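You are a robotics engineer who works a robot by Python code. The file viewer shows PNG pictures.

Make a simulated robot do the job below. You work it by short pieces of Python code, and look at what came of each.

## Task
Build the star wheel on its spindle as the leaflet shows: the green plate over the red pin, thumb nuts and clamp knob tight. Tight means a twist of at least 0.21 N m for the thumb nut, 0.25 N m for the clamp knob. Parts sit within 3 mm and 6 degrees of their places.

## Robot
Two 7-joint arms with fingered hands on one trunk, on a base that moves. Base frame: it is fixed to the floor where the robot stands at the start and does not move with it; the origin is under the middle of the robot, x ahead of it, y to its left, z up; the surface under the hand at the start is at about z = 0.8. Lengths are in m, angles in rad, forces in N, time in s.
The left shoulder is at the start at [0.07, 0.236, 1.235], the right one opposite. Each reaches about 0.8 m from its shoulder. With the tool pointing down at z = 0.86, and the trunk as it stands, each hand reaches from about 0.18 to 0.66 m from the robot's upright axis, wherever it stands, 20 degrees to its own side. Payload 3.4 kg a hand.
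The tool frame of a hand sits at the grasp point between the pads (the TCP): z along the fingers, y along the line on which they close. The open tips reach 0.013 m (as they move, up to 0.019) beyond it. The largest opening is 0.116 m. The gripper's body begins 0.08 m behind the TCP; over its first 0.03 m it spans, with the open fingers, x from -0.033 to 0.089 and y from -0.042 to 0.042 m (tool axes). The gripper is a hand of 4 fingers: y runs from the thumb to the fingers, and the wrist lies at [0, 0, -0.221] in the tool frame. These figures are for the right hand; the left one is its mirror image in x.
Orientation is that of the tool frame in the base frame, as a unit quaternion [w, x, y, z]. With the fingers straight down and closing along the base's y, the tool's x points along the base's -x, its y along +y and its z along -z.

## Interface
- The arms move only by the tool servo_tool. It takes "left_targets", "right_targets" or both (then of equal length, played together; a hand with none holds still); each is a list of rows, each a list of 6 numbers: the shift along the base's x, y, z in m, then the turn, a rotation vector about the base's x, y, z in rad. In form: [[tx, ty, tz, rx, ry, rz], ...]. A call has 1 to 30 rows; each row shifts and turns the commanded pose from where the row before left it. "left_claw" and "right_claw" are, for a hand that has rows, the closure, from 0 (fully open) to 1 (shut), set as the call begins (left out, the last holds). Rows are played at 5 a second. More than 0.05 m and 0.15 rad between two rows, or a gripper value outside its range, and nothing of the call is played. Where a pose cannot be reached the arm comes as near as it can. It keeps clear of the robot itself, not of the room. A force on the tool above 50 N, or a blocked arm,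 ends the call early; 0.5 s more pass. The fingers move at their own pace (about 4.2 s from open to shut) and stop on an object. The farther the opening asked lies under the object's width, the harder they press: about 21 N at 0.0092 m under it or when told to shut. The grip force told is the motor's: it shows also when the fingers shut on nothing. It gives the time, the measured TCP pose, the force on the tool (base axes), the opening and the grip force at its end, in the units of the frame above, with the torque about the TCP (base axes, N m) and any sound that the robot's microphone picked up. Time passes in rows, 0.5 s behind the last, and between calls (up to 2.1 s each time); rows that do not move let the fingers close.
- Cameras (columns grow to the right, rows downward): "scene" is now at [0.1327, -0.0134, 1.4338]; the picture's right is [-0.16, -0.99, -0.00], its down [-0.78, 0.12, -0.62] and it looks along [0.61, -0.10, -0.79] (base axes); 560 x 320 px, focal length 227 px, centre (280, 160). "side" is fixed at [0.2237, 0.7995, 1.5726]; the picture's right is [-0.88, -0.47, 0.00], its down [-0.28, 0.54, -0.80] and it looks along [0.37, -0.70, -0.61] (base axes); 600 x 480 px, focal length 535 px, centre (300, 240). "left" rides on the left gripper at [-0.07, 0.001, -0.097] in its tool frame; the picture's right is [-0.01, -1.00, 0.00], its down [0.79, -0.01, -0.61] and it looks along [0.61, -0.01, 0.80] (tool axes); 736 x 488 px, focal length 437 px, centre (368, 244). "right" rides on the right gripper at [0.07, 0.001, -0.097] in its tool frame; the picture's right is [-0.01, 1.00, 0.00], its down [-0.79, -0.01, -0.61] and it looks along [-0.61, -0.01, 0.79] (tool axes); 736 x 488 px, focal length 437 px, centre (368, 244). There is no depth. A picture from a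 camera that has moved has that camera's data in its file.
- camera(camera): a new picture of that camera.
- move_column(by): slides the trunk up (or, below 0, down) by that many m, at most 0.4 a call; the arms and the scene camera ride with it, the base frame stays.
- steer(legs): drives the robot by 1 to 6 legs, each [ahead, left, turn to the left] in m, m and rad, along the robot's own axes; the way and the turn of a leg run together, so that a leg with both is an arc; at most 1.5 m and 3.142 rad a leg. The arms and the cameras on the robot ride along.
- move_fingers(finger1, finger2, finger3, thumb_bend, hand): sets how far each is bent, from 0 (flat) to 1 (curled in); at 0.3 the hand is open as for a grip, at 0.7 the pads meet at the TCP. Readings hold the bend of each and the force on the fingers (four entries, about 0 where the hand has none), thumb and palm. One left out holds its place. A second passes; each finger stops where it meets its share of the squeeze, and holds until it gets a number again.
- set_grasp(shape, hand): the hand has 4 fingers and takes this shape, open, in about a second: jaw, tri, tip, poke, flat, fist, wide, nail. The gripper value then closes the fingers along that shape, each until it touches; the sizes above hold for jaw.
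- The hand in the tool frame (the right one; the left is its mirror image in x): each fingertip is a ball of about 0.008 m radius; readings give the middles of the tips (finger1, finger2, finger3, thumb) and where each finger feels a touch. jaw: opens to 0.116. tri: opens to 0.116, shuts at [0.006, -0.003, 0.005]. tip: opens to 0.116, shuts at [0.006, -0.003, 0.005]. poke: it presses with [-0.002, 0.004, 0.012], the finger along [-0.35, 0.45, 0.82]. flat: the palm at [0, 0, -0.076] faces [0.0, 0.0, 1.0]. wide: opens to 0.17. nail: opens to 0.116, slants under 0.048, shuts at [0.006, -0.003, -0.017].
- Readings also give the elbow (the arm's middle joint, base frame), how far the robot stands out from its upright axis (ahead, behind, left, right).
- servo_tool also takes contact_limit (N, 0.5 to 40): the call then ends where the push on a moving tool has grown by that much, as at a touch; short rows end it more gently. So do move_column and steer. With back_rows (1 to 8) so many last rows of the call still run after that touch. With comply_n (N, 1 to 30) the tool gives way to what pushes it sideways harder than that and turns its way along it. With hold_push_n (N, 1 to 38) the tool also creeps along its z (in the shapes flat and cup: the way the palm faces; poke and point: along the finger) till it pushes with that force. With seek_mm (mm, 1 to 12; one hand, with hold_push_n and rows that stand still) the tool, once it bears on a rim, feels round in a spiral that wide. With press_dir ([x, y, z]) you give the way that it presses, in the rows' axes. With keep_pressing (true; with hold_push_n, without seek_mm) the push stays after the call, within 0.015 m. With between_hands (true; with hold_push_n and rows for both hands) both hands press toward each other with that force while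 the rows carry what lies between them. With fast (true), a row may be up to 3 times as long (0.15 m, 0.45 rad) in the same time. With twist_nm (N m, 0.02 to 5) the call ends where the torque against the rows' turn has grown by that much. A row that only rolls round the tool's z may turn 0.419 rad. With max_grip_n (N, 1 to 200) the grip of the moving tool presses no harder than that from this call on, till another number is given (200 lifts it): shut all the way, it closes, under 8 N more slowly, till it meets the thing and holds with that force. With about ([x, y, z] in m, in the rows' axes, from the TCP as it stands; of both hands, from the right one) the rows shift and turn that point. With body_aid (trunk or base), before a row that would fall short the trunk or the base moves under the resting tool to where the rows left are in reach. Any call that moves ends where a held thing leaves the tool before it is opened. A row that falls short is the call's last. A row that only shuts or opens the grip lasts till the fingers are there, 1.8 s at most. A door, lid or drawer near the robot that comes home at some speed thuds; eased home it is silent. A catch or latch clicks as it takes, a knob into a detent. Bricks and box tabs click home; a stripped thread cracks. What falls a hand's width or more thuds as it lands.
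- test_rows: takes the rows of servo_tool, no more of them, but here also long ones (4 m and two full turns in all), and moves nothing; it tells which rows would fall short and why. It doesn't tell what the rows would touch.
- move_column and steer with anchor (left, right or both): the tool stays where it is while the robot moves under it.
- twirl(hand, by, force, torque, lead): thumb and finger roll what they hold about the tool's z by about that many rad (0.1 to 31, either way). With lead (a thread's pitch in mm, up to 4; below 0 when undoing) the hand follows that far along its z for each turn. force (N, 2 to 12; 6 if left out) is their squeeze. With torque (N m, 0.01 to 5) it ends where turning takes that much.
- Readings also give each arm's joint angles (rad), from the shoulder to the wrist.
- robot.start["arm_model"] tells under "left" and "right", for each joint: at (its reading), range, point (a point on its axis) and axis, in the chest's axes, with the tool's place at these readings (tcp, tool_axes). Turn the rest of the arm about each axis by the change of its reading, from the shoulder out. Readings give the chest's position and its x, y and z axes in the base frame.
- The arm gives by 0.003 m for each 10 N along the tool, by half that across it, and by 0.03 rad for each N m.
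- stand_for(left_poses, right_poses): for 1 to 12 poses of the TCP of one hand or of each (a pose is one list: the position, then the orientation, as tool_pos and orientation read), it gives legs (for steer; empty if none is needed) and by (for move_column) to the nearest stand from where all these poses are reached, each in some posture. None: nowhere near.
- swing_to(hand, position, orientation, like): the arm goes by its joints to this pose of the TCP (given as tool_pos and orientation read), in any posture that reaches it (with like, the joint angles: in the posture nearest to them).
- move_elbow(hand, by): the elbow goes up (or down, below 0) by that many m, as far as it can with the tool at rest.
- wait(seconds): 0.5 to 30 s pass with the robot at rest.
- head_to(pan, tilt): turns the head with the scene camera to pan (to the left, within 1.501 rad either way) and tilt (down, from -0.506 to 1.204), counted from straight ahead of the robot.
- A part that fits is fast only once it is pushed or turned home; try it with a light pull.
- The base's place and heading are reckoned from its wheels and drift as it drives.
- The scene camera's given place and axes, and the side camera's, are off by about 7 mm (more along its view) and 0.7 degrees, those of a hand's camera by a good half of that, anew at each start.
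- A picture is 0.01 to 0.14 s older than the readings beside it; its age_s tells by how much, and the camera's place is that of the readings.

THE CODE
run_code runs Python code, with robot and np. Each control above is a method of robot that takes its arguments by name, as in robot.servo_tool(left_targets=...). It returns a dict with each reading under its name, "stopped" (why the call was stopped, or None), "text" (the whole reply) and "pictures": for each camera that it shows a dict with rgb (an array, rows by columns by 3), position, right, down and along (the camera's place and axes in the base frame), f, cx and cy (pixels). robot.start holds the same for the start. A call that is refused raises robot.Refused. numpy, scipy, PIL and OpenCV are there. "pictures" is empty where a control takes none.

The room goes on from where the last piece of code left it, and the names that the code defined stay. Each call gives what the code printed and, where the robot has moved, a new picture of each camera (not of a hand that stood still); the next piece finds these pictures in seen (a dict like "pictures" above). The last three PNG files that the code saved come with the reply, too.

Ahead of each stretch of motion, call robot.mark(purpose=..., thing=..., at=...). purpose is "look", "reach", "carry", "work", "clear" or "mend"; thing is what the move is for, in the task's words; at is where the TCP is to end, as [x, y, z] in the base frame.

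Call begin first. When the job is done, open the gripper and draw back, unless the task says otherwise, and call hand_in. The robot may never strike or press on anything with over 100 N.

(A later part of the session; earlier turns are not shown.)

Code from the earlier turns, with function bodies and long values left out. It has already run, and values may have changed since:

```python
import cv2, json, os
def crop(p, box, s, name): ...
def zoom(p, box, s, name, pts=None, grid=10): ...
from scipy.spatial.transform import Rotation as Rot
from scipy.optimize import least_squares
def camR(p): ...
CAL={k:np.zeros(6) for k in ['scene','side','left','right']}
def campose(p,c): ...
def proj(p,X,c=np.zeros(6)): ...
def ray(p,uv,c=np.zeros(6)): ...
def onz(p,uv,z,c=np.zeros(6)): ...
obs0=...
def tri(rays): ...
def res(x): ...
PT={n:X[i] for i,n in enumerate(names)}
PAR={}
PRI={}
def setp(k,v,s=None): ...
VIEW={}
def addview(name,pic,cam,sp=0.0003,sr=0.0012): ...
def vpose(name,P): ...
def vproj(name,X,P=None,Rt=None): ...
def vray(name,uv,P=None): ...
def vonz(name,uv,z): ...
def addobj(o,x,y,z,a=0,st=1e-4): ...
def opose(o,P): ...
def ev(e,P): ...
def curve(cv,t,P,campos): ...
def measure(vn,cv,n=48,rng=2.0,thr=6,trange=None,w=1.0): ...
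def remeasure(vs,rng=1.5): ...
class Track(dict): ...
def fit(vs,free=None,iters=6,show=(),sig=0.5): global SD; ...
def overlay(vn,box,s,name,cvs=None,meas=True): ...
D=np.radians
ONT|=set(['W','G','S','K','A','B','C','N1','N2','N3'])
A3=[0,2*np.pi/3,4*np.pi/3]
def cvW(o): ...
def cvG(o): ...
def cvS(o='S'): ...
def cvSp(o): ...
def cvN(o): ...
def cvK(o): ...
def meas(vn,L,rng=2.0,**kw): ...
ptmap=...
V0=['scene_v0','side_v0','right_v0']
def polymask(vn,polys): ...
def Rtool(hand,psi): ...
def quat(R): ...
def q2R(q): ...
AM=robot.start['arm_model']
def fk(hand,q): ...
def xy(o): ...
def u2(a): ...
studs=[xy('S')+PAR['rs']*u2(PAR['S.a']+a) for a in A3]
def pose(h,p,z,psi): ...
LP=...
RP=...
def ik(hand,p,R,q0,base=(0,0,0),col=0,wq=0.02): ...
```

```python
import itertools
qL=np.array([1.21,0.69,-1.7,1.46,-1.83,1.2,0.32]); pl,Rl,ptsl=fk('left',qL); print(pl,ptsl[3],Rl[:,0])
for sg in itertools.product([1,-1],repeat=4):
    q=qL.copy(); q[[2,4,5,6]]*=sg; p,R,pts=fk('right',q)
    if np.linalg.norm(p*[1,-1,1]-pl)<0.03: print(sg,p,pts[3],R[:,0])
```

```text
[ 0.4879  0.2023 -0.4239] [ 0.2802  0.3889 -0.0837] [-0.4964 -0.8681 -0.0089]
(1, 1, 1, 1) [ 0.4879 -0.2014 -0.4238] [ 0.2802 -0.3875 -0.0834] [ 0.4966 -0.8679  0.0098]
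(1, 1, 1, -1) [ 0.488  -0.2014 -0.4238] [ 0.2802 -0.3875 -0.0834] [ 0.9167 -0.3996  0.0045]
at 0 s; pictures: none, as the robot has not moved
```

```python
qN=np.array([1.3,0.7,-1.6,1.7,-1.7,1.3,0.5])
LP=[pose('left',xy('G'),0.835,92),pose('left',xy('S'),1.04,142),pose('left',xy('S'),0.905,142),pose('left',xy('N1'),0.80,60),pose('left',xy('N2'),0.80,60),pose('left',xy('K'),0.83,60),pose('left',studs[1],0.95,60),pose('left',studs[2],0.95,40),pose('left',studs[0],0.95,40)]
RP=[pose('right',xy('A'),0.86,-120),pose('right',xy('C'),0.86,-120),pose('right',xy('N3'),0.80,-120),pose('right',xy('W'),0.83,-120),pose('right',studs[1],0.93,-120),pose('right',studs[1],1.04,-120),pose('right',studs[2],0.93,-120),pose('right',studs[2],1.04,-120),pose('right',xy('S'),1.0,-120)]
for base,col in [((0.17,-0.06,0),0),((0.18,-0.07,-0.14),-0.05),((0.21,-0.16,0),-0.08),((0.18,-0.2,0.1),-0.08)]:
    print(base,col)
    for h,PP in [('left',LP),('right',RP)]:
        for ps in PP:
            q,e,er=ik(h,ps[:3],q2R(ps[3:]),qN,base,col); print(h,np.array(ps[:3]).round(2),q.round(2),round(e,4),round(er,3),'elb',fk(h,q)[2][3].round(2))
```

```text
(0.17, -0.06, 0) 0
left [0.66 0.33 0.84] [ 1.21  1.04 -1.63  1.36 -1.68  1.17  0.37] 0.0 0.0 elb [ 0.22  0.46 -0.06]
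left [ 0.5  -0.05  1.04] [ 1.62  0.4  -1.53  2.05 -1.5   1.6   2.56] 0.0 0.0 elb [0.33 0.32 0.01]
left [ 0.5  -0.05  0.9 ] [ 1.13  0.39 -1.53  1.98 -1.99  1.61  2.47] 0.0 0.0 elb [ 0.31  0.32 -0.11]
left [0.71 0.08 0.8 ] [ 1.2   0.37 -1.68  1.07 -1.77  1.2   0.23] 0.0 0.0 elb [ 0.31  0.31 -0.1 ]
left [ 0.73 -0.01  0.8 ] [ 1.18 -0.08 -1.64  0.48 -1.73  1.21  0.09] 0.0 0.0 elb [ 0.32  0.19 -0.1 ]
left [0.41 0.33 0.83] [ 1.04  1.77 -1.83  2.28 -2.06  0.93  0.13] 0.0 0.0 elb [0.04 0.51 0.01]
left [0.47 0.02 0.95] [ 1.37  0.69 -1.63  2.3  -1.81  1.53  1.1 ] 0.0 0.0 elb [ 0.29  0.39 -0.05]
left [ 0.46 -0.11  0.95] [ 1.4   0.15 -1.65  1.97 -1.77  1.54  0.96] 0.0 0.0 elb [ 0.34  0.25 -0.05]
left [ 0.58 -0.06  0.95] [ 1.43  0.31 -1.62  1.71 -1.71  1.5   0.53] 0.0 0.0 elb [ 0.33  0.29 -0.04]
right [ 0.75 -0.27  0.86] [ 1.28  0.46 -1.59  0.99 -1.71  1.31  1.07] 0.0 0.0 elb [ 0.31 -0.33 -0.07]
right [ 0.73 -0.4   0.86] [ 1.27  0.76 -1.57  1.05 -1.66  1.28  0.83] 0.0 0.0 elb [ 0.27 -0.4  -0.06]
right [ 0.8  -0.51  0.8 ] [ 1.15  0.44 -1.47  0.2  -1.59  0.94  0.28] 0.0139 0.248 elb [ 0.31 -0.33 -0.1 ]
right [ 0.51 -0.43  0.83] [ 1.13  1.47 -1.74  2.03 -1.91  1.06  1.18] 0.0 0.0 elb [ 0.12 -0.5  -0.03]
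right [0.47 0.02 0.93] [ 1.24  0.05 -1.58  1.78 -1.9   1.62  2.26] 0.0 0.0 elb [ 0.33 -0.22 -0.09]
right [0.47 0.02 1.04] [ 1.61  0.04 -1.52  1.82 -1.52  1.61  2.31] 0.0 0.0 elb [ 0.34 -0.22  0.01]
right [ 0.46 -0.11  0.93] [ 1.19  0.55 -1.57  2.26 -1.94  1.62  2.22] 0.0 0.0 elb [ 0.3  -0.35 -0.09]
right [ 0.46 -0.11  1.04] [ 1.63  0.55 -1.52  2.31 -1.48  1.59  2.28] 0.0 0.0 elb [ 0.31 -0.35  0.02]
right [ 0.5  -0.05  1.  ] [ 1.48  0.32 -1.54  1.99 -1.65  1.61  2.19] 0.0 0.0 elb [ 0.33 -0.29 -0.02]
(0.18, -0.07, -0.14) -0.05
left [0.66 0.33 0.84] [ 1.26  1.41 -1.62  1.62 -1.64  1.22  0.4 ] 0.0 0.0 elb [ 0.14  0.5  -0.02]
left [ 0.5  -0.05  1.04] [ 1.82  0.61 -1.54  2.21 -1.3   1.59  2.65] 0.0 0.0 elb [0.3  0.37 0.06]
left [ 0.5  -0.05  0.9 ] [ 1.27  0.61 -1.51  2.22 -1.84  1.63  2.64] 0.0 0.0 elb [ 0.3   0.37 -0.07]
left [0.71 0.08 0.8 ] [ 1.27  0.75 -1.66  1.48 -1.77  1.27  0.39] 0.0 0.0 elb [ 0.28  0.4  -0.07]
left [ 0.73 -0.01  0.8 ] [ 1.28  0.42 -1.64  1.18 -1.75  1.3   0.41] 0.0 0.0 elb [ 0.32  0.32 -0.08]
left [0.41 0.33 0.83] [ 1.01  2.18 -1.8   2.43 -1.93  0.89 -0.04] 0.0 0.0 elb [-0.05  0.48  0.07]
left [0.47 0.02 0.95] [ 1.47  0.93 -1.54  2.51 -1.65  1.59  1.2 ] 0.0 0.0 elb [ 0.25  0.44 -0.02]
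left [ 0.46 -0.11  0.95] [ 1.5   0.33 -1.57  2.18 -1.64  1.59  1.12] 0.0 0.0 elb [ 0.33  0.3  -0.02]
left [ 0.58 -0.06  0.95] [ 1.51  0.57 -1.55  1.95 -1.62  1.58  0.65] 0.0 0.0 elb [ 0.31  0.36 -0.01]
right [ 0.75 -0.27  0.86] [ 1.37  0.23 -1.57  0.87 -1.69  1.41  1.03] 0.0 0.0 elb [ 0.33 -0.27 -0.05]
right [ 0.73 -0.4   0.86] [ 1.37  0.56 -1.56  0.99 -1.66  1.4   0.83] 0.0 0.0 elb [ 0.31 -0.36 -0.05]
right [ 0.8  -0.51  0.8 ] [ 1.25  0.28 -1.37  0.2  -1.77  1.05  0.31] 0.013 0.247 elb [ 0.33 -0.28 -0.08]
right [ 0.51 -0.43  0.83] [ 1.23  1.32 -1.65  2.07 -1.85  1.26  1.18] 0.0 0.0 elb [ 0.16 -0.49 -0.03]
right [0.47 0.02 0.93] [ 1.39 -0.15 -1.56  1.68 -1.74  1.62  2.21] 0.0 0.0 elb [ 0.33 -0.17 -0.05]
right [0.47 0.02 1.04] [ 1.76 -0.15 -1.47  1.66 -1.37  1.62  2.21] 0.0 0.0 elb [ 0.33 -0.17  0.05]
right [ 0.46 -0.11  0.93] [ 1.39  0.35 -1.56  2.19 -1.74  1.63  2.22] 0.0 0.0 elb [ 0.33 -0.3  -0.05]
right [ 0.46 -0.11  1.04] [ 1.81  0.35 -1.49  2.16 -1.29  1.58  2.2 ] 0.0 0.0 elb [ 0.33 -0.3   0.07]
right [ 0.5  -0.05  1.  ] [ 1.64  0.11 -1.52  1.85 -1.49  1.61  2.12] 0.0 0.0 elb [ 0.34 -0.24  0.02]
(0.21, -0.16, 0) -0.08
left [0.66 0.33 0.84] [ 1.31  1.34 -1.57  1.44 -1.6   1.32  0.14] 0.0 0.0 elb [ 0.16  0.5  -0.02]
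left [ 0.5  -0.05  1.04] [ 1.92  0.8  -1.49  2.34 -1.17  1.64  2.47] 0.0 0.0 elb [0.26 0.41 0.07]
left [ 0.5  -0.05  0.9 ] [ 1.38  0.81 -1.52  2.41 -1.72  1.61  2.5 ] 0.0 0.0 elb [ 0.27  0.42 -0.04]
left [0.71 0.08 0.8 ] [ 1.32  0.83 -1.64  1.56 -1.74  1.32  0.24] 0.0 0.0 elb [ 0.27  0.42 -0.05]
left [ 0.73 -0.01  0.8 ] [ 1.33  0.53 -1.64  1.36 -1.74  1.34  0.33] 0.0 0.0 elb [ 0.31  0.35 -0.06]
left [0.41 0.33 0.83] [ 1.16  2.2  -1.72  2.25 -1.69  1.05 -0.46] 0.0 0.0 elb [-0.06  0.48  0.05]
left [0.47 0.02 0.95] [ 1.05  1.04 -1.    2.51 -1.52  1.89  0.9 ] 0.0051 0.112 elb [ 0.21  0.46 -0.07]
left [ 0.46 -0.11  0.95] [ 1.57  0.51 -1.51  2.42 -1.52  1.61  1.04] 0.0 0.0 elb [0.32 0.35 0.  ]
left [ 0.58 -0.06  0.95] [ 1.55  0.72 -1.5   2.11 -1.55  1.63  0.53] 0.0 0.0 elb [ 0.29  0.39 -0.  ]
right [ 0.75 -0.27  0.86] [ 1.41  0.42 -1.56  1.29 -1.7   1.48  1.41] 0.0 0.0 elb [ 0.33 -0.32 -0.04]
right [ 0.73 -0.4   0.86] [ 1.39  0.82 -1.55  1.52 -1.68  1.45  1.22] 0.0 0.0 elb [ 0.27 -0.42 -0.04]
right [ 0.8  -0.51  0.8 ] [ 1.31  0.62 -1.55  0.79 -1.63  1.33  0.69] 0.0 0.0 elb [ 0.3  -0.37 -0.06]
right [ 0.51 -0.43  0.83] [ 1.23  1.45 -1.65  2.43 -1.92  1.33  1.55] 0.0 0.0 elb [ 0.12 -0.5  -0.02]
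right [0.47 0.02 0.93] [ 1.48 -0.35 -1.53  1.48 -1.66  1.63  2.35] 0.0 0.0 elb [ 0.31 -0.12 -0.02]
right [0.47 0.02 1.04] [ 1.85 -0.35 -1.42  1.41 -1.32  1.66  2.32] 0.0 0.0 elb [ 0.3  -0.12  0.07]
right [ 0.46 -0.11  0.93] [ 1.5   0.12 -1.54  2.11 -1.62  1.62  2.51] 0.0 0.0 elb [ 0.34 -0.24 -0.02]
right [ 0.46 -0.11  1.04] [ 1.96  0.14 -1.48  2.04 -1.16  1.53  2.43] 0.0 0.0 elb [ 0.32 -0.25  0.11]
right [ 0.5  -0.05  1.  ] [ 1.74 -0.06 -1.49  1.72 -1.39  1.61  2.32] 0.0 0.0 elb [ 0.33 -0.19  0.05]
(0.18, -0.2, 0.1) -0.08
left [0.66 0.33 0.84] [ 1.34  1.   -1.54  0.99 -1.59  1.37 -0.07] 0.0 0.0 elb [ 0.23  0.45 -0.04]
left [ 0.5  -0.05  1.04] [ 1.85  0.8  -1.48  2.2  -1.24  1.69  2.24] 0.0 0.0 elb [0.27 0.41 0.06]
left [ 0.5  -0.05  0.9 ] [ 1.41  0.82 -1.52  2.27 -1.7   1.59  2.26] 0.0 0.0 elb [ 0.27  0.42 -0.03]
left [0.71 0.08 0.8 ] [ 1.33  0.63 -1.62  1.24 -1.7   1.33  0.01] 0.0 0.0 elb [ 0.3   0.37 -0.06]
left [ 0.73 -0.01  0.8 ] [ 1.33  0.34 -1.62  1.02 -1.7   1.35  0.08] 0.0 0.0 elb [ 0.33  0.3  -0.06]
left [0.41 0.33 0.83] [ 1.24  1.91 -1.66  2.02 -1.65  1.16 -0.51] 0.0 0.0 elb [0.   0.5  0.02]
left [0.47 0.02 0.95] [ 1.52  1.16 -1.46  2.44 -1.53  1.63  0.66] 0.0 0.0 elb [ 0.2   0.48 -0.  ]
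left [ 0.46 -0.11  0.95] [ 1.56  0.59 -1.51  2.34 -1.53  1.62  0.78] 0.0 0.0 elb [0.31 0.37 0.  ]
left [ 0.58 -0.06  0.95] [ 1.56  0.66 -1.51  1.94 -1.56  1.63  0.31] 0.0 0.0 elb [ 0.3   0.38 -0.  ]
right [ 0.75 -0.27  0.86] [ 1.41  0.4  -1.56  1.18 -1.69  1.47  1.41] 0.0 0.0 elb [ 0.33 -0.32 -0.04]
right [ 0.73 -0.4   0.86] [ 1.39  0.83 -1.55  1.48 -1.68  1.45  1.27] 0.0 0.0 elb [ 0.27 -0.42 -0.03]
right [ 0.8  -0.51  0.8 ] [ 1.3   0.66 -1.54  0.78 -1.62  1.33  0.75] 0.0 0.0 elb [ 0.29 -0.38 -0.06]
right [ 0.51 -0.43  0.83] [ 1.22  1.4  -1.64  2.41 -1.92  1.34  1.67] 0.0 0.0 elb [ 0.14 -0.5  -0.03]
right [0.47 0.02 0.93] [ 1.49 -0.37 -1.52  1.29 -1.66  1.62  2.27] 0.0 0.0 elb [ 0.31 -0.11 -0.02]
right [0.47 0.02 1.04] [ 1.81 -0.38 -1.42  1.21 -1.38  1.7   2.24] 0.0 0.0 elb [ 0.3  -0.11  0.06]
right [ 0.46 -0.11  0.93] [ 1.5   0.11 -1.54  1.97 -1.62  1.62  2.48] 0.0 0.0 elb [ 0.34 -0.24 -0.02]
right [ 0.46 -0.11  1.04] [ 1.91  0.12 -1.49  1.9  -1.21  1.57  2.42] 0.0 0.0 elb [ 0.32 -0.24  0.1 ]
right [ 0.5  -0.05  1.  ] [ 1.71 -0.08 -1.49  1.56 -1.43  1.64  2.28] 0.0 0.0 elb [ 0.33 -0.19  0.04]
at 0 s; pictures: none, as the robot has not moved
```

```python
ST={}
def upd(r,show=None):
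    global LAST; LAST=r
    ST.update({k:v for k,v in r.items() if k not in('pictures','text')})
    if show:
        h=show; print('t',r.get('clock'),'stop:',r['stopped'],'| pos',r[h+'_tool_pos'],'q',r[h+'_orientation'],'F',r[h+'_ft_force'],'T',r[h+'_ft_torque'],'w',r[h+'_gripper_width'],'g',r[h+'_grasp_force'],'ff',r[h+'_finger forces'],'q',r[h+'_joint angles'])
    return r
robot.mark(purpose='reach',thing='green plate',at=[0.660,0.333,0.835])
r=upd(robot.steer(legs=[[0.17,-0.06,0]])); print(r['text'])
```

```text
clock: 2.4
left_tool_pos: [0.5758, 0.0131, 1.2594]
left_orientation: [0.0, -0.001, 1.0, -0.001]
left_ft_force: [-0.1, 0.3, 0.5]
left_ft_torque: [0.02, 0.0, -0.04]
left_gripper_width: 0.1161
left_grasp_force: 0.2
left_shape: jaw
left_bend: [0.3, 0.3, 0.3, 0.3]
left_finger forces: [0.0, 0.0, 0.0, 0.0, 0.0, 0.0]
left_fingertips: [[-0.0191, 0.0666, 0.0057], [0.0189, 0.0664, 0.0051], [0.0191, -0.0661, 0.0053], [-0.0202, -0.066, 0.005]]
left_joint angles: [1.958, 0.428, -1.258, 1.593, -1.171, 2.011, -0.258]
left_elbow: [0.4783, 0.2673, 1.3429]
right_tool_pos: [0.5547, -0.293, 1.2075]
right_orientation: [-0.001, 0.0, 1.0, 0.001]
right_ft_force: [-0.7, -0.3, -0.2]
right_ft_torque: [-0.03, -0.01, 0.03]
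right_gripper_width: 0.1161
right_grasp_force: 0.0
right_shape: jaw
right_bend: [0.3, 0.3, 0.3, 0.3]
right_finger forces: [0.0, 0.0, 0.0, 0.1, 0.0, 0.0]
right_fingertips: [[0.0197, 0.0659, 0.0054], [-0.0191, 0.0657, 0.0048], [-0.0186, -0.0663, 0.0054], [0.0192, -0.0658, 0.0051]]
right_joint angles: [-0.175, 2.405, 0.546, 1.974, -0.719, 1.463, 2.243]
right_elbow: [0.3041, -0.4673, 1.4423]
trunk travel left (down, up): [-0.742, 0.198]
robot x, y, heading: [0.1714, -0.0562, 0.002]
stands out: [0.499, 0.263, 0.395, 0.486]
chest position: [0.1733, -0.0588, 1.2343]
chest axes: [[1.0, 0.0023, -0.0014], [-0.0023, 1.0, 0.0004], [0.0014, -0.0004, 1.0]]
head pan, tilt: [-0.157, 0.906]
at 2 s; pictures: scene, right, left, side
```

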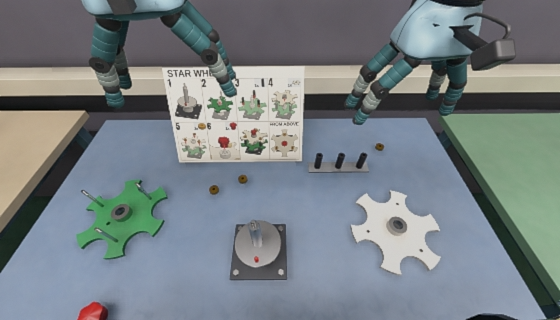

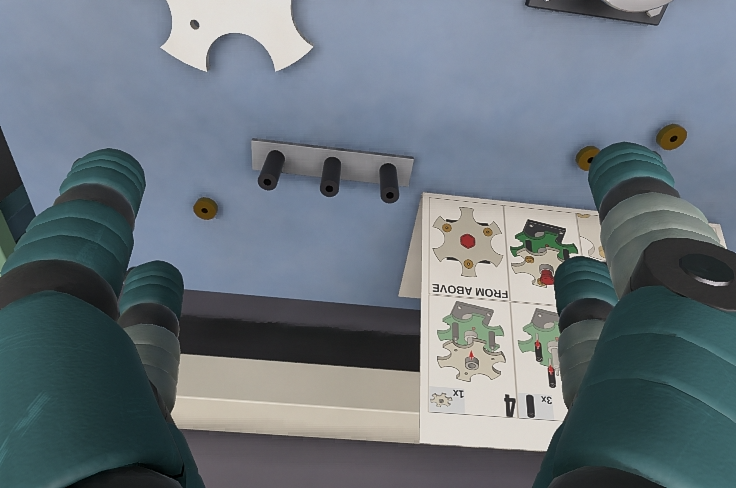

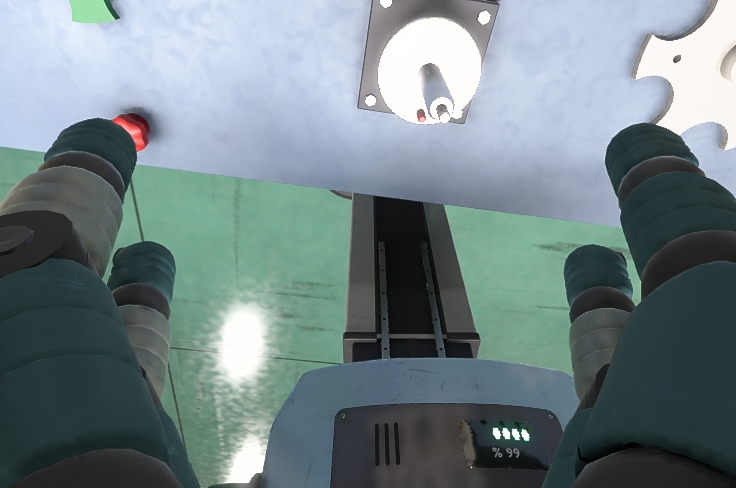

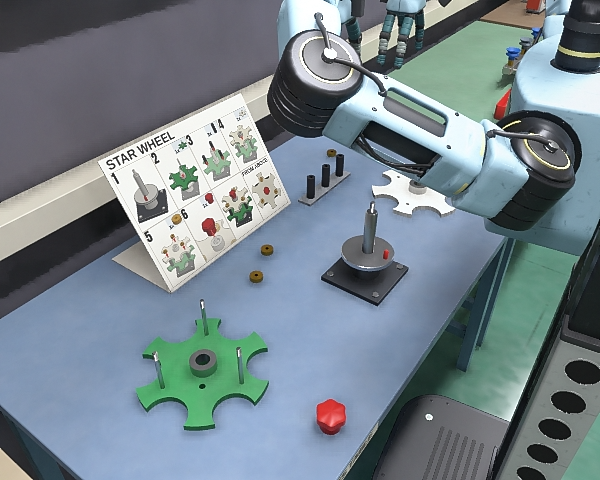

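```python
for c in ['scene','right','left']: addview(c+'_v1',seen[c],c)
for k,s_ in [('f0x',0.003),('f0y',0.003),('f0a',0.004)]: setp(k,0,s_)
for v in V0: VIEW[v]['frame']='f0'
polymask('right_v1',[[(586,175),(595,150),(620,138),(700,150),(700,400),(550,400),(552,265),(575,253),(603,255),(596,215),(587,190)]])
polymask('left_v1',[[(602,160),(612,132),(640,119),(675,128),(695,150),(736,195),(736,488),(600,488)],[(0,200),(45,150),(70,122),(100,115),(125,126),(139,150),(130,250)]])
V1=['scene_v1','right_v1','left_v1']
meas('right_v1',cvW('W')+cvSp('A')+cvSp('B')+cvSp('C')+cvN('N1')+cvN('N2')+cvN('N3'),3)
meas('scene_v1',cvW('W')[:3]+cvG('G')[:3]+cvS()[:2]+cvS()[5:]+cvK('K'),2)
meas('left_v1',cvW('W')+cvG('G')[:1]+cvS()[:1]+cvS()[5:],5)
fit(V0+V1); remeasure(V1,2); fit(V0+V1); remeasure(V0+V1,1.2)
SH=lambda k:'_v' not in k and '.r' not in k and not(k.endswith('.a') and k[0] in 'ABCN')
fit(V0+V1,show=SH)
overlay('left_v1',(330,0,736,170),3.6,'a.png'); overlay('right_v1',(140,0,700,240),2.6,'b.png')
```

```text
edges 2437 median px 0.169
A.x=0.7486(2.1)  A.y=-0.2682(1.7)  B.x=0.7387(2.1)  B.y=-0.3381(1.9)  C.x=0.7289(2.2)  C.y=-0.4079(2.1)  G.a=-1.0121(2.7)  G.x=0.6618(2.0)  G.y=0.3302(2.4)  K.a=-1.0878(17.2)  K.x=0.4135(2.0)  K.y=0.3239(2.3)  N1.x=0.7079(1.9)  N1.y=0.0744(1.7)  N2.x=0.7347(2.0)  N2.y=-0.0168(1.6)  N3.x=0.8017(2.5)  N3.y=-0.5129(2.5)  Rc=0.1129(0.5)  Ro=0.1211(0.5)  S.a=-0.1371(6.3)  S.x=0.5045(1.7)  S.y=-0.0508(1.4)  W.a=1.5599(2.5)  W.x=0.5084(2.0)  W.y=-0.4295(2.1)  ba=-0.0038(6.1)  bh=0.0075(0.5)  bw=0.0702(0.3)  f0a=-0.0028(1.1)  f0x=-0.0011(0.9)  f0y=0.0003(0.8)  hf=0.0662(0.6)  hh=0.0200(0.2)  hpin=0.0201(0.8)  hs=0.0977(0.8)  hsh=0.1700(3.0)  htip=0.1889(1.1)  kh=0.0313(0.6)  kl=0.0016(0.2)  kr=0.0239(0.2)  left0=-0.0022(1.5)  left1=0.0005(1.8)  left2=0.0013(2.0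)  left3=0.0008(2.3)  left4=-0.0025(1.9)  left5=0.0004(2.2)  nh=0.0105(0.3)  ni=0.0040(0.2)  nr=0.0146(0.1)  rb=0.0129(0.1)  rf=0.0557(0.3)  rh=0.0240(0.1)  right0=-0.0007(1.7)  right1=-0.0011(1.7)  right2=-0.0002(2.1)  right3=0.0016(1.4)  right4=-0.0001(1.8)  right5=0.0034(2.0)  rk=0.0050(0.5)  rp=0.0370(0.2)  rph=0.0052(0.3)  rpin=0.0423(0.3)  rpn=0.0048(0.1)  rs=0.0786(0.4)  rsh=0.0045(0.1)  rsp=0.0124(0.1)  rst=0.0039(0.1)  rtip=0.0045(0.2)  scene0=0.0063(1.5)  scene1=-0.0043(1.8)  scene2=0.0138(2.3)  scene3=0.0035(1.6)  scene4=-0.0091(1.8)  scene5=-0.0049(2.0)  sh=0.0603(0.4)  si=0.0043(0.3)  side0=-0.0011(2.6)  side1=-0.0007(2.2)  side2=-0.0094(4.3)  side3=-0.0031(1.6)  side4=0.0039(2.3)  side5=-0.0045(2.0)  so=0.0108(0.1)  th=0.0084(0.5)  tz=0.8033(2.8)
at 2 s; pictures: a.png, b.png
```

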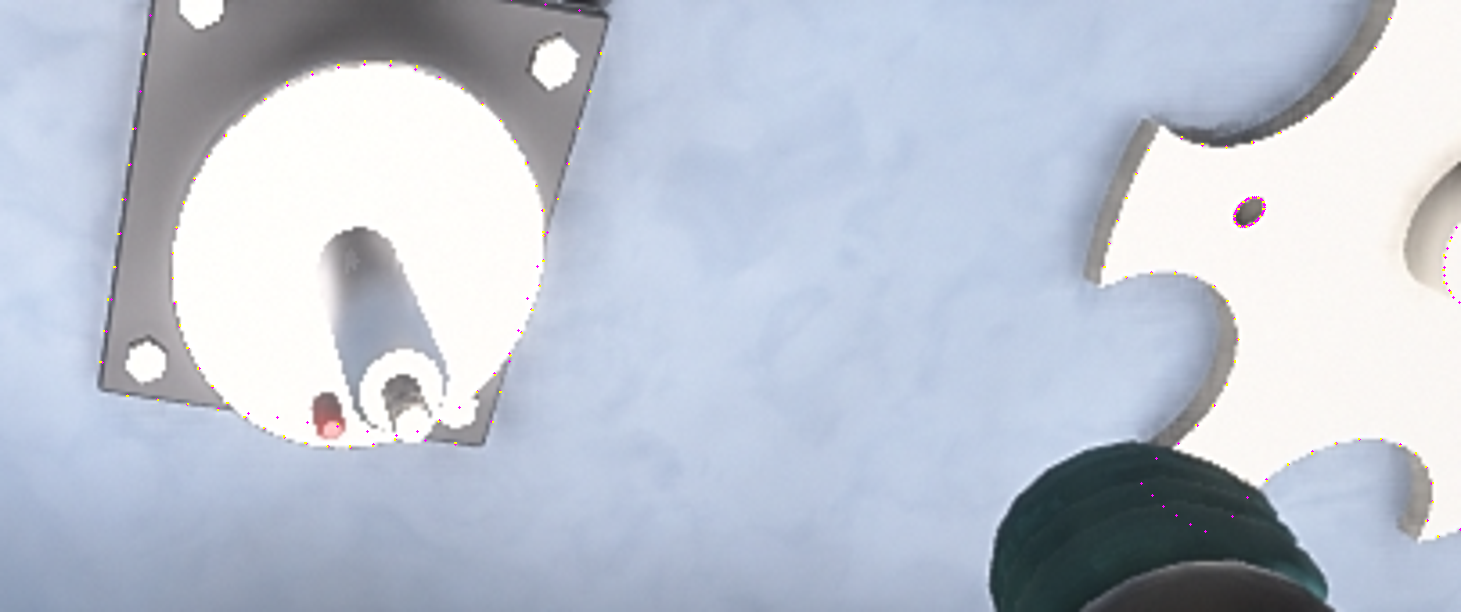

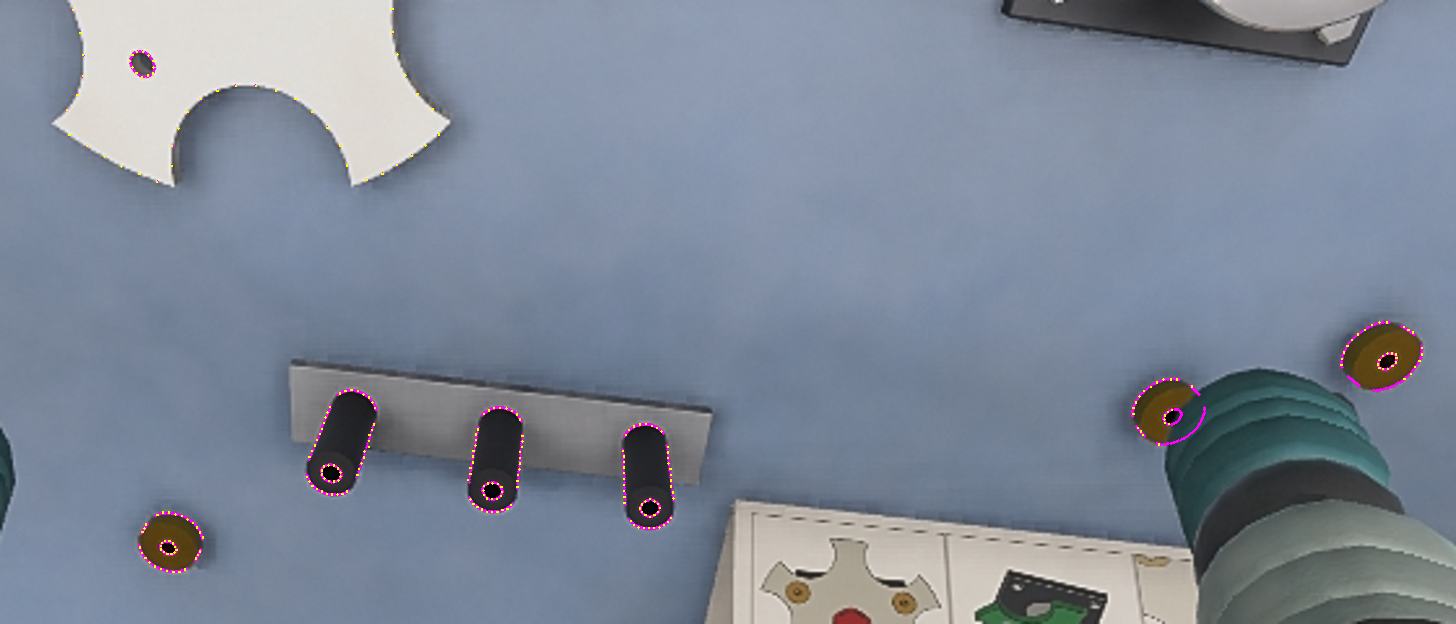

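```python
def cur(h): return np.array(ST[h+'_tool_pos']), q2R(ST[h+'_orientation'])
def yaw_of(h,R=None):
    R=cur(h)[1] if R is None else R; x=R[:,0]*(1 if h=='right' else -1); return np.arctan2(x[1],x[0])
def path_rows(h,pts,R1=None,vmax=0.04,wmax=0.13,n=None,rot=(0,1),blend=0.04,p0=None,dyaw=None):
    """smooth rows through way points (corners rounded), the turn spread over a share of the way"""
    p,R0=cur(h); P=[p if p0 is None else np.array(p0)]+[np.array(q,float) for q in pts]
    dense=[P[0]]
    for i in range(1,len(P)-1):
        a,b=P[i-1]-P[i],P[i+1]-P[i]; la,lb=np.linalg.norm(a),np.linalg.norm(b); bl=blend[i-1] if hasattr(blend,'__len__') else blend
        A=P[i]+a/la*min(bl,la/2); B=P[i]+b/lb*min(bl,lb/2)
        dense+=[(1-t)**2*A+2*t*(1-t)*P[i]+t*t*B for t in np.linspace(0,1,12)]
    dense=np.array(dense+[P[-1]]); s=np.r_[0,np.cumsum(np.linalg.norm(np.diff(dense,axis=0),axis=1)+1e-12)]; L=s[-1]
    rv=np.zeros(3) if R1 is None else Rot.from_matrix(R1@R0.T).as_rotvec()
    for m in ([n] if n else range(1,90)):
        t=np.linspace(0,1,m+1); u=0.4*t+0.6*(3*t*t-2*t**3)
        X=np.stack([np.interp(u*L,s,dense[:,i]) for i in range(3)],1); w=np.clip((u-rot[0])/(rot[1]-rot[0]),0,1)
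        rows=np.c_[np.diff(X,axis=0),np.diff(w)[:,None]*rv]
        if np.linalg.norm(rows[:,:3],axis=1).max()<=vmax and np.linalg.norm(rows[:,3:],axis=1).max()<=wmax: break
    return rows.tolist()
Z6=[0.]*6
def servo(h,rows,claw=None,quiet=False,**kw):
    a={h+'_targets':[[float(v) for v in r] for r in rows]}
    if claw is not None: a[h+'_claw']=float(claw)
    r=upd(robot.servo_tool(**a,**kw),None if quiet else h)
    known=('clock','left_','right_','trunk','robot x','stands','chest','head')
    ex=[l for l in r['text'].split('\n') if not l.startswith(known) or 'mean' in l]
    if ex: print('  >>',ex)
    return r
def go(h,pts,R1=None,claw=None,tail=0,kw={},**k):
    rows=path_rows(h,pts,R1,**k)+[Z6]*tail
    while len(rows)>30: servo(h,rows[:30],claw,**kw); rows=rows[30:]
    return servo(h,rows,claw,**kw)
g=xy('G'); psiG=PAR['G.a']+D(150)
rows=path_rows('left',[[g[0],g[1],1.03],[g[0],g[1],0.935]],Rtool('left',psiG),blend=0.08,rot=(0,0.9))
print(len(rows),robot.test_rows(left_targets=rows)['text'])
robot.mark(purpose='reach',thing='green plate',at=[g[0],g[1],0.835])
r=servo('left',rows,0.48)
```

```text
18 every row is in reach
left fingertips at the last pose, as now bent (base frame): [[0.595, 0.347, 0.93], [0.596, 0.309, 0.93], [0.728, 0.314, 0.93], [0.727, 0.352, 0.93]]
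t 7.2 stop: None | pos [0.6627, 0.3286, 0.9358] q [0.001, 0.718, -0.696, -0.002] F [0.3, -0.7, 0.3] T [0.01, -0.01, 0.01] w 0.061 g 0.0 ff [0.0, 0.0, 0.1, 0.1, 0.1, 0.1] q [1.656, 1.141, -1.916, 1.553, -1.531, 1.306, 0.433]
  >> ["left joints allow a turn about the tool's z of: [3.316, -2.443]"]
at 7 s; pictures: scene, left, side
```

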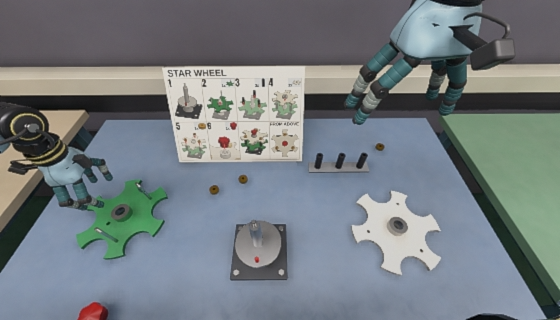

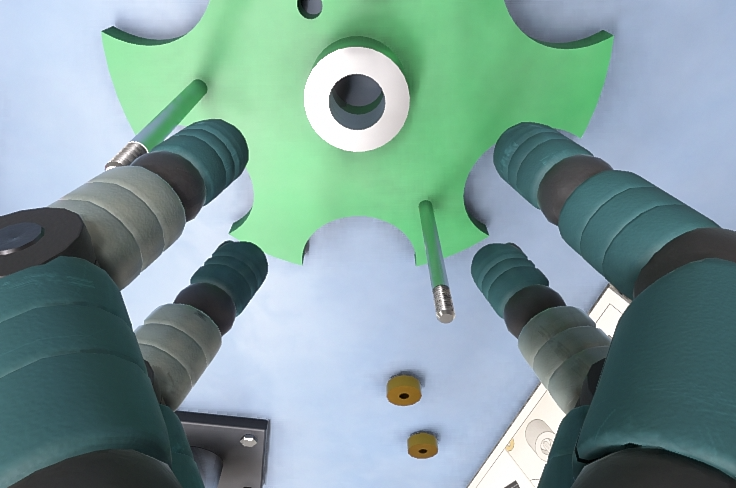

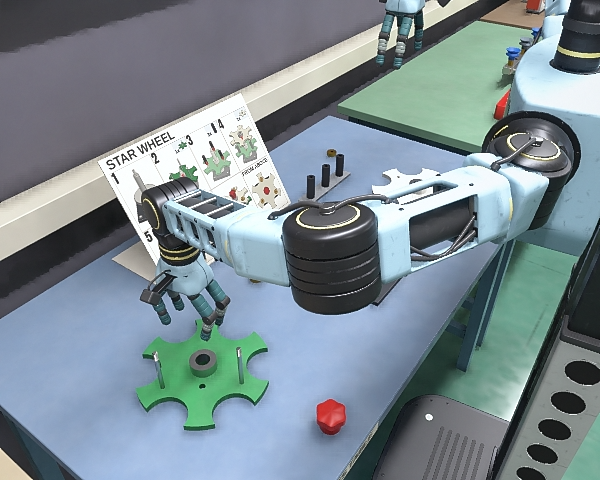

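```python
print(ST['left_fingertips'])
NV=[2]
def snap(h,pic=None):
    vn=f'{h}_v{NV[0]}'; NV[0]+=1; addview(vn,pic or seen[h],h)
    if h in('left','right'):
        V=VIEW[vn]; V['tool']=cur(h); V['tips']=np.array(ST[h+'_fingertips'])
        for i,tp in enumerate(V['tips']):
            w=V['tool'][0]+V['tool'][1]@tp
            for j,c in enumerate('xyz'): setp(f'{vn}_t{i}{c}',w[j],0.0007)
    return vn
_curve0=curve
def curve(cv,t,P,campos):
    if cv[0]=='ball':   # view, tip index, direction of the tip's end in the picture (rad)
        _,vn,i,an=cv; c=np.array([P[f'{vn}_t{i}{a}'] for a in 'xyz']); d=c-campos; L=np.linalg.norm(d); d/=L; R=VIEW[vn]['R']
        e=R[:,0]*np.cos(an)+R[:,1]*np.sin(an); e-=d*(e@d); e/=np.linalg.norm(e); f=np.cross(d,e); b=(np.asarray(t)-0.5)*2.4; r=P['rball']
        return c-d*r*r/L+r*np.sqrt(1-r*r/L/L)*(np.cos(b)[:,None]*e+np.sin(b)[:,None]*f)
    return _curve0(cv,t,P,campos)
setp('rball',0.0082,0.001)
v=snap('left')
polymask(v,[[(0,210),(40,205),(100,168),(135,158),(190,118),(235,117),(253,140),(248,175),(207,208),(128,290),(140,318),(195,265),(222,238),(262,240),(273,265),(232,330),(185,410),(215,488),(0,488)],
 [(736,225),(640,172),(610,160),(545,118),(505,122),(488,150),(500,182),(540,215),(630,295),(608,325),(565,295),(530,245),(485,240),(466,265),(500,325),(520,370),(560,415),(540,488),(736,488)]])
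meas(v,cvG('G')[:4]+cvN('N1')+cvN('N2')+cvS()[5:],7)
VS=V0+V1+[v]; fit(VS); remeasure([v],3); meas(v,cvG('G')[4:],3); fit(VS); remeasure([v],1.5); fit(VS)
balls=[('ball',v,0,D(-35)),('ball',v,1,D(-50)),('ball',v,2,D(230)),('ball',v,3,D(215))]
overlay(v,(90,0,630,340),2.8,'a.png',cvs=list(VIEW[v]['meas'])+balls)
for b in balls: 
    m=VIEW[v]['mask']; VIEW[v]['mask']=None; measure(v,b,n=12,rng=8); VIEW[v]['mask']=m
fit(VS,show=SH)
overlay(v,(160,100,580,320),3.5,'b.png',cvs=balls)
print([(k,round((PAR[k]-PRI[k][0])*1000,2)) for k in PAR if k.startswith(v)])
```

```text
[[-0.0191, 0.0378, 0.0049], [0.019, 0.0376, 0.0046], [0.0191, -0.0385, 0.0048], [-0.0187, -0.0379, 0.0056]]
edges 2548 median px 0.175
A.x=0.7470(1.1)  A.y=-0.2696(1.0)  B.x=0.7370(1.3)  B.y=-0.3392(1.1)  C.x=0.7271(1.4)  C.y=-0.4089(1.2)  G.a=-1.0140(2.1)  G.x=0.6620(0.4)  G.y=0.3276(0.5)  K.a=-1.0903(17.2)  K.x=0.4142(0.5)  K.y=0.3219(0.6)  N1.x=0.7068(0.6)  N1.y=0.0723(0.6)  N2.x=0.7335(0.7)  N2.y=-0.0187(0.7)  N3.x=0.7995(1.6)  N3.y=-0.5138(1.4)  Rc=0.1126(0.2)  Ro=0.1208(0.2)  S.a=-0.1393(6.1)  S.x=0.5040(0.7)  S.y=-0.0521(0.6)  W.a=1.5580(2.0)  W.x=0.5071(1.4)  W.y=-0.4301(1.2)  ba=-0.0056(6.0)  bh=0.0081(0.3)  bw=0.0700(0.1)  f0a=-0.0032(1.1)  f0x=-0.0007(0.6)  f0y=0.0007(0.7)  hf=0.0665(0.4)  hh=0.0200(0.1)  hpin=0.0202(0.8)  hs=0.0978(0.7)  hsh=0.1700(3.0)  htip=0.1891(0.7)  kh=0.0317(0.5)  kl=0.0016(0.2)  kr=0.0239(0.1)  left0=-0.0014(0.5)  left1=0.0014(0.5)  left2=0.0045(0.9)  left3=0.0035(1.4)  left4=-0.0022(1.6)  left5=0.0039(1.8)  nh=0.0107(0.2)  ni=0.0040(0.2)  nr=0.0145(0.1)  rb=0.0129(0.1)  rball=0.0079(0.1)  rf=0.0556(0.1)  rh=0.0239(0.1)  right0=-0.0013(1.1)  right1=-0.0024(1.2)  right2=0.0011(1.1)  right3=0.0031(1.3)  right4=-0.0015(1.6)  right5=0.0044(1.7)  rk=0.0052(0.4)  rp=0.0369(0.1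)  rph=0.0051(0.2)  rpin=0.0423(0.2)  rpn=0.0047(0.1)  rs=0.0785(0.2)  rsh=0.0045(0.1)  rsp=0.0124(0.1)  rst=0.0036(0.1)  rtip=0.0046(0.2)  scene0=0.0070(0.9)  scene1=-0.0030(1.2)  scene2=0.0157(1.1)  scene3=0.0034(1.6)  scene4=-0.0074(1.5)  scene5=-0.0032(1.7)  sh=0.0603(0.3)  si=0.0043(0.3)  side0=-0.0013(1.6)  side1=-0.0012(1.3)  side2=-0.0054(1.6)  side3=-0.0037(1.5)  side4=0.0057(2.1)  side5=-0.0035(1.8)  so=0.0108(0.1)  th=0.0086(0.3)  tz=0.8019(1.0)
[('left_v2_0', np.float64(-0.07)), ('left_v2_1', np.float64(0.16)), ('left_v2_2', np.float64(0.01)), ('left_v2_3', np.float64(-0.65)), ('left_v2_4', np.float64(0.51)), ('left_v2_5', np.float64(1.07)), ('left_v2_t0x', np.float64(-0.7)), ('left_v2_t0y', np.float64(0.04)), ('left_v2_t0z', np.float64(0.26)), ('left_v2_t1x', np.float64(-0.96)), ('left_v2_t1y', np.float64(0.62)), ('left_v2_t1z', np.float64(-0.25)), ('left_v2_t2x', np.float64(0.4)), ('left_v2_t2y', np.float64(0.53)), ('left_v2_t2z', np.float64(-0.28)), ('left_v2_t3x', np.float64(1.09)), ('left_v2_t3y', np.float64(0.08)), ('left_v2_t3z', np.float64(0.43))]
at 7 s; pictures: a.png, b.png
```

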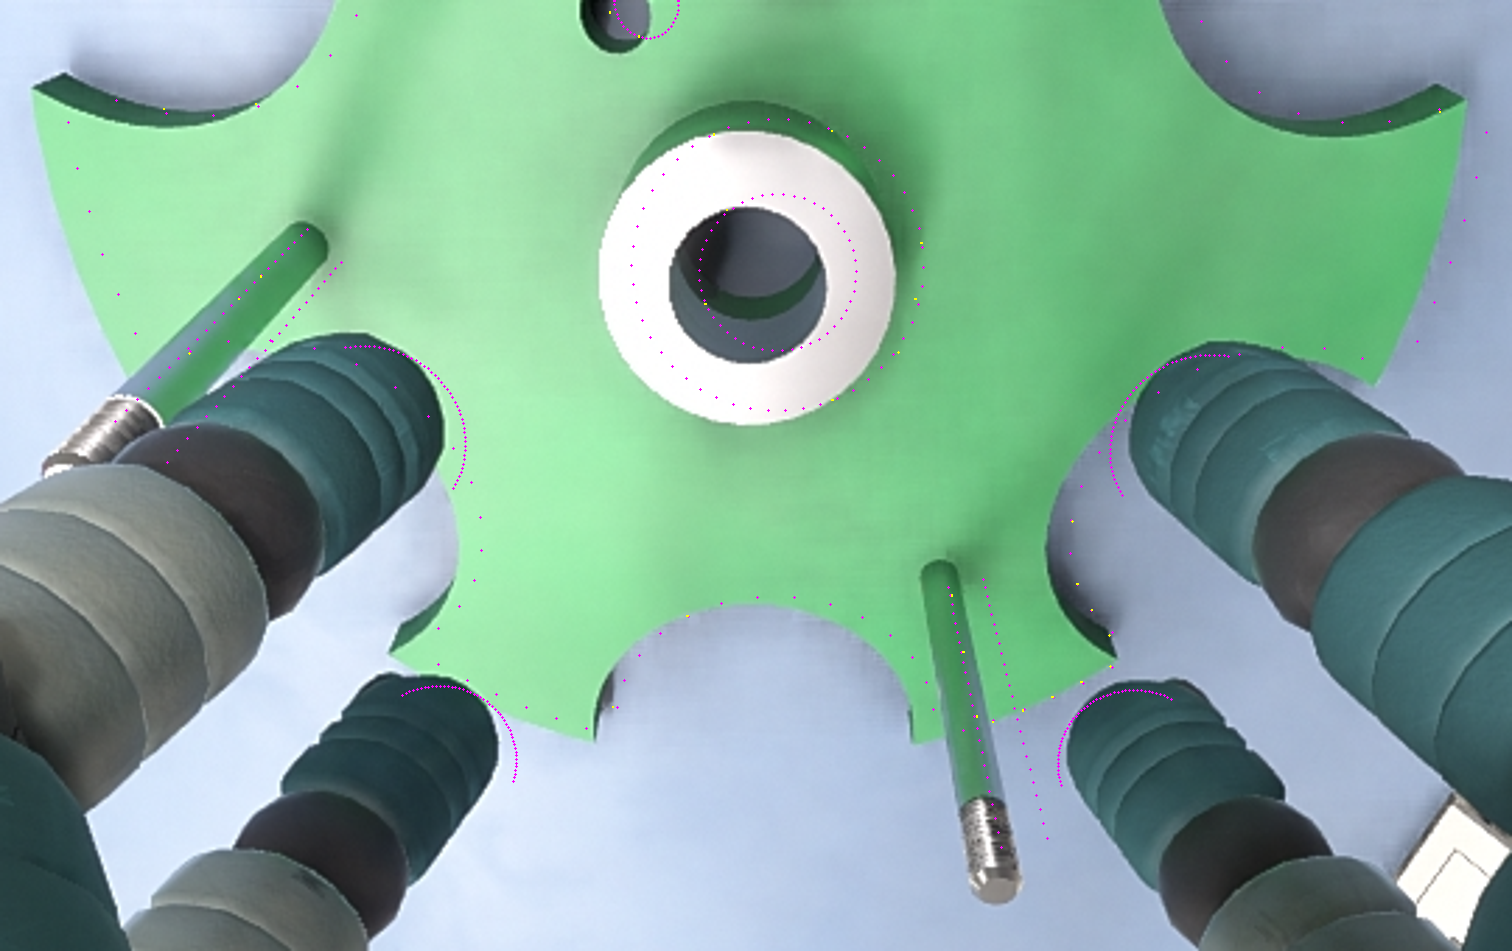

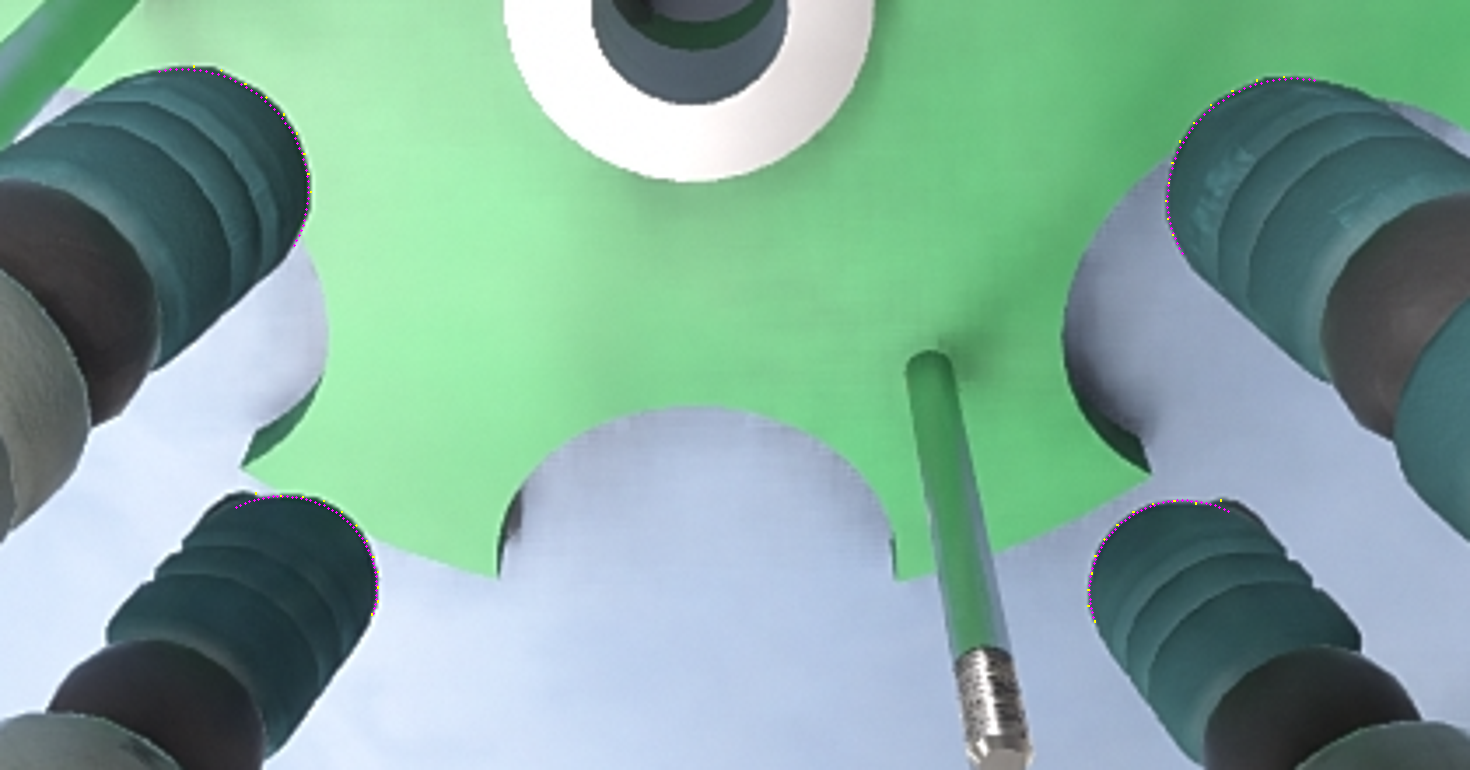

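```python
for c in CAL: setp(c+'f',0,0.004); setp(c+'k',0,0.02)
def vproj(name,X,P=None,Rt=None):
    P=P or PAR; R,t=Rt or vpose(name,P); p=VIEW[name]['p']; c=VIEW[name]['cam']; Y=(np.atleast_2d(X)-t)@R; n=Y[:,:2]/Y[:,2:3]
    n=n*(1+P[c+'f']+P[c+'k']*np.minimum((n**2).sum(1,keepdims=True),2.5))
    return np.array([p['cx'],p['cy']])+p['f']*n
def vray(name,uv,P=None):
    P=P or PAR; R,t=vpose(name,P); p=VIEW[name]['p']; c=VIEW[name]['cam']; m=np.array([(uv[0]-p['cx'])/p['f'],(uv[1]-p['cy'])/p['f']]); n=m.copy()
    for _ in range(6): n=m/(1+P[c+'f']+P[c+'k']*(n@n))
    d=R@np.r_[n,1]; return t,d/np.linalg.norm(d)
def seed(vn,cv,uv,sg=1.0): VIEW[vn]['pts'][cv]=(np.array(uv,float),sg)
bm={b:VIEW[v]['meas'][b] for b in balls}; VIEW[v]['meas']=dict(bm)
seed(v,('pt','G',0,0,'th+hh'),(357,102.5),0.5); seed(v,('pt','G','rs',0,'hs'),(445.5,318),1); seed(v,('pt','N1',0,0,'nh'),(404,395.5),0.7); seed(v,('pt','N2',0,0,'nh'),(423,450),0.7)
fit(VS)
def remeasure(vs,rng=1.5):
    for vn in vs:
        for cv,m in list(VIEW[vn]['meas'].items()):
            if cv[0]!='ball': measure(vn,cv,rng=rng,**m['kw'])
meas(v,cvG('G')+cvN('N1')+cvN('N2')+cvS()[5:],4); fit(VS); remeasure([v],2.5); fit(VS); remeasure(VS,1.5); fit(VS,show=SH)
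overlay(v,(90,0,630,488),2.6,'a.png')
print([(k,round((PAR[k]-PRI[k][0])*1000,2)) for k in PAR if '_v' in k and k in SD])
```

```text
edges 2705 median px 0.179
A.x=0.7443(1.1)  A.y=-0.2682(1.0)  B.x=0.7345(1.3)  B.y=-0.3374(1.1)  C.x=0.7248(1.4)  C.y=-0.4067(1.2)  G.a=-1.0102(2.0)  G.x=0.6573(0.3)  G.y=0.3254(0.5)  K.a=-1.0860(16.5)  K.x=0.4112(0.5)  K.y=0.3190(0.6)  N1.x=0.7041(0.6)  N1.y=0.0714(0.6)  N2.x=0.7308(0.7)  N2.y=-0.0188(0.7)  N3.x=0.7974(1.6)  N3.y=-0.5110(1.4)  Rc=0.1120(0.2)  Ro=0.1201(0.2)  S.a=-0.1345(6.0)  S.x=0.5016(0.7)  S.y=-0.0524(0.6)  W.a=1.5603(2.0)  W.x=0.5060(1.4)  W.y=-0.4282(1.2)  ba=-0.0030(5.9)  bh=0.0075(0.3)  bw=0.0698(0.1)  f0a=-0.0026(1.1)  f0x=-0.0001(0.6)  f0y=-0.0003(0.7)  hf=0.0665(0.4)  hh=0.0201(0.1)  hpin=0.0199(0.8)  hs=0.0973(0.5)  hsh=0.1700(3.0)  htip=0.1882(0.7)  kh=0.0314(0.5)  kl=0.0015(0.2)  kr=0.0238(0.1)  left0=-0.0008(0.5)  left1=0.0010(0.5)  left2=0.0041(0.9)  left3=-0.0013(1.2)  left4=-0.0011(1.5)  left5=-0.0007(1.7)  leftf=0.0054(1.7)  leftk=-0.0030(1.6)  nh=0.0103(0.2)  ni=0.0040(0.1)  nr=0.0145(0.1)  rb=0.0129(0.1)  rball=0.0079(0.1)  rf=0.0552(0.1)  rh=0.0240(0.1)  right0=0.0002(1.1)  right1=-0.0041(1.2)  right2=-0.0012(1.5)  right3=0.0017(1.5)  right4=-0.0011(1.6)  right5=0.0030(1.7)  rightf=0.0036(2.3)  rightk=0.0008(2.1)  rk=0.0052(0.4)  rp=0.0368(0.1)  rph=0.0054(0.1)  rpin=0.0418(0.2)  rpn=0.0047(0.1)  rs=0.0781(0.2)  rsh=0.0045(0.1)  rsp=0.0123(0.1)  rst=0.0039(0.0)  rtip=0.0045(0.2)  scene0=0.0077(0.9)  scene1=-0.0017(1.3)  scene2=0.0166(2.1)  scene3=0.0034(1.7)  scene4=-0.0090(1.6)  scene5=-0.0056(1.7)  scenef=-0.0004(2.5)  scenek=-0.0008(1.7)  sh=0.0599(0.3)  si=0.0042(0.2)  side0=0.0048(1.6)  side1=-0.0008(1.4)  side2=-0.0010(3.2)  side3=-0.0031(1.5)  side4=0.0031(2.1)  side5=-0.0049(1.9)  sidef=-0.0002(2.7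)  sidek=-0.0021(8.5)  so=0.0107(0.1)  th=0.0085(0.3)  tz=0.8045(0.9)
[('scene_v0_0', np.float64(-0.07)), ('scene_v0_1', np.float64(-0.08)), ('scene_v0_2', np.float64(0.05)), ('scene_v0_3', np.float64(0.27)), ('scene_v0_4', np.float64(-0.86)), ('scene_v0_5', np.float64(-0.18)), ('side_v0_0', np.float64(0.03)), ('side_v0_1', np.float64(-0.0)), ('side_v0_2', np.float64(-0.0)), ('side_v0_3', np.float64(-0.07)), ('side_v0_4', np.float64(0.07)), ('side_v0_5', np.float64(-0.11)), ('right_v0_0', np.float64(-0.05)), ('right_v0_1', np.float64(0.16)), ('right_v0_2', np.float64(-0.33)), ('right_v0_3', np.float64(-1.07)), ('right_v0_4', np.float64(0.29)), ('right_v0_5', np.float64(1.24)), ('scene_v1_0', np.float64(0.12)), ('scene_v1_1', np.float64(0.07)), ('scene_v1_2', np.float64(-0.03)), ('scene_v1_3', np.float64(-0.2)), ('scene_v1_4', np.float64(0.66)), ('scene_v1_5', np.float64(0.06)), ('right_v1_0', np.float64(0.05)), ('right_v1_1', np.float64(-0.23)), ('right_v1_2', np.float64(0.33)), ('right_v1_3', np.float64(1.19)), ('right_v1_4', np.float64(-0.37)), ('right_v1_5', np.float64(-1.01)), ('left_v1_0', np.float64(0.16)), ('left_v1_1', np.float64(-0.07)), ('left_v1_2', np.float64(0.17)), ('left_v1_3', np.float64(0.47)), ('left_v1_4', np.float64(-0.2)), ('left_v1_5', np.float64(0.43)), ('left_v2_0', np.float64(-0.18)), ('left_v2_1', np.float64(0.09)), ('left_v2_2', np.float64(-0.15)), ('left_v2_3', np.float64(-0.56)), ('left_v2_4', np.float64(0.12)), ('left_v2_5', np.float64(-0.48)), ('left_v2_t0x', np.float64(-0.33)), ('left_v2_t0y', np.float64(-0.21)), ('left_v2_t0z', np.float64(0.25)), ('left_v2_t1x', np.float64(-0.36)), ('left_v2_t1y', np.float64(0.3)), ('left_v2_t1z', np.float64(-0.15)), ('left_v2_t2x', np.float64(0.92)), ('left_v2_t2y', np.float64(0.72)), ('left_v2_t2z', np.float64(-0.26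)), ('left_v2_t3x', np.float64(1.39)), ('left_v2_t3y', np.float64(0.32)), ('left_v2_t3z', np.float64(0.44))]
at 7 s; pictures: a.png
```

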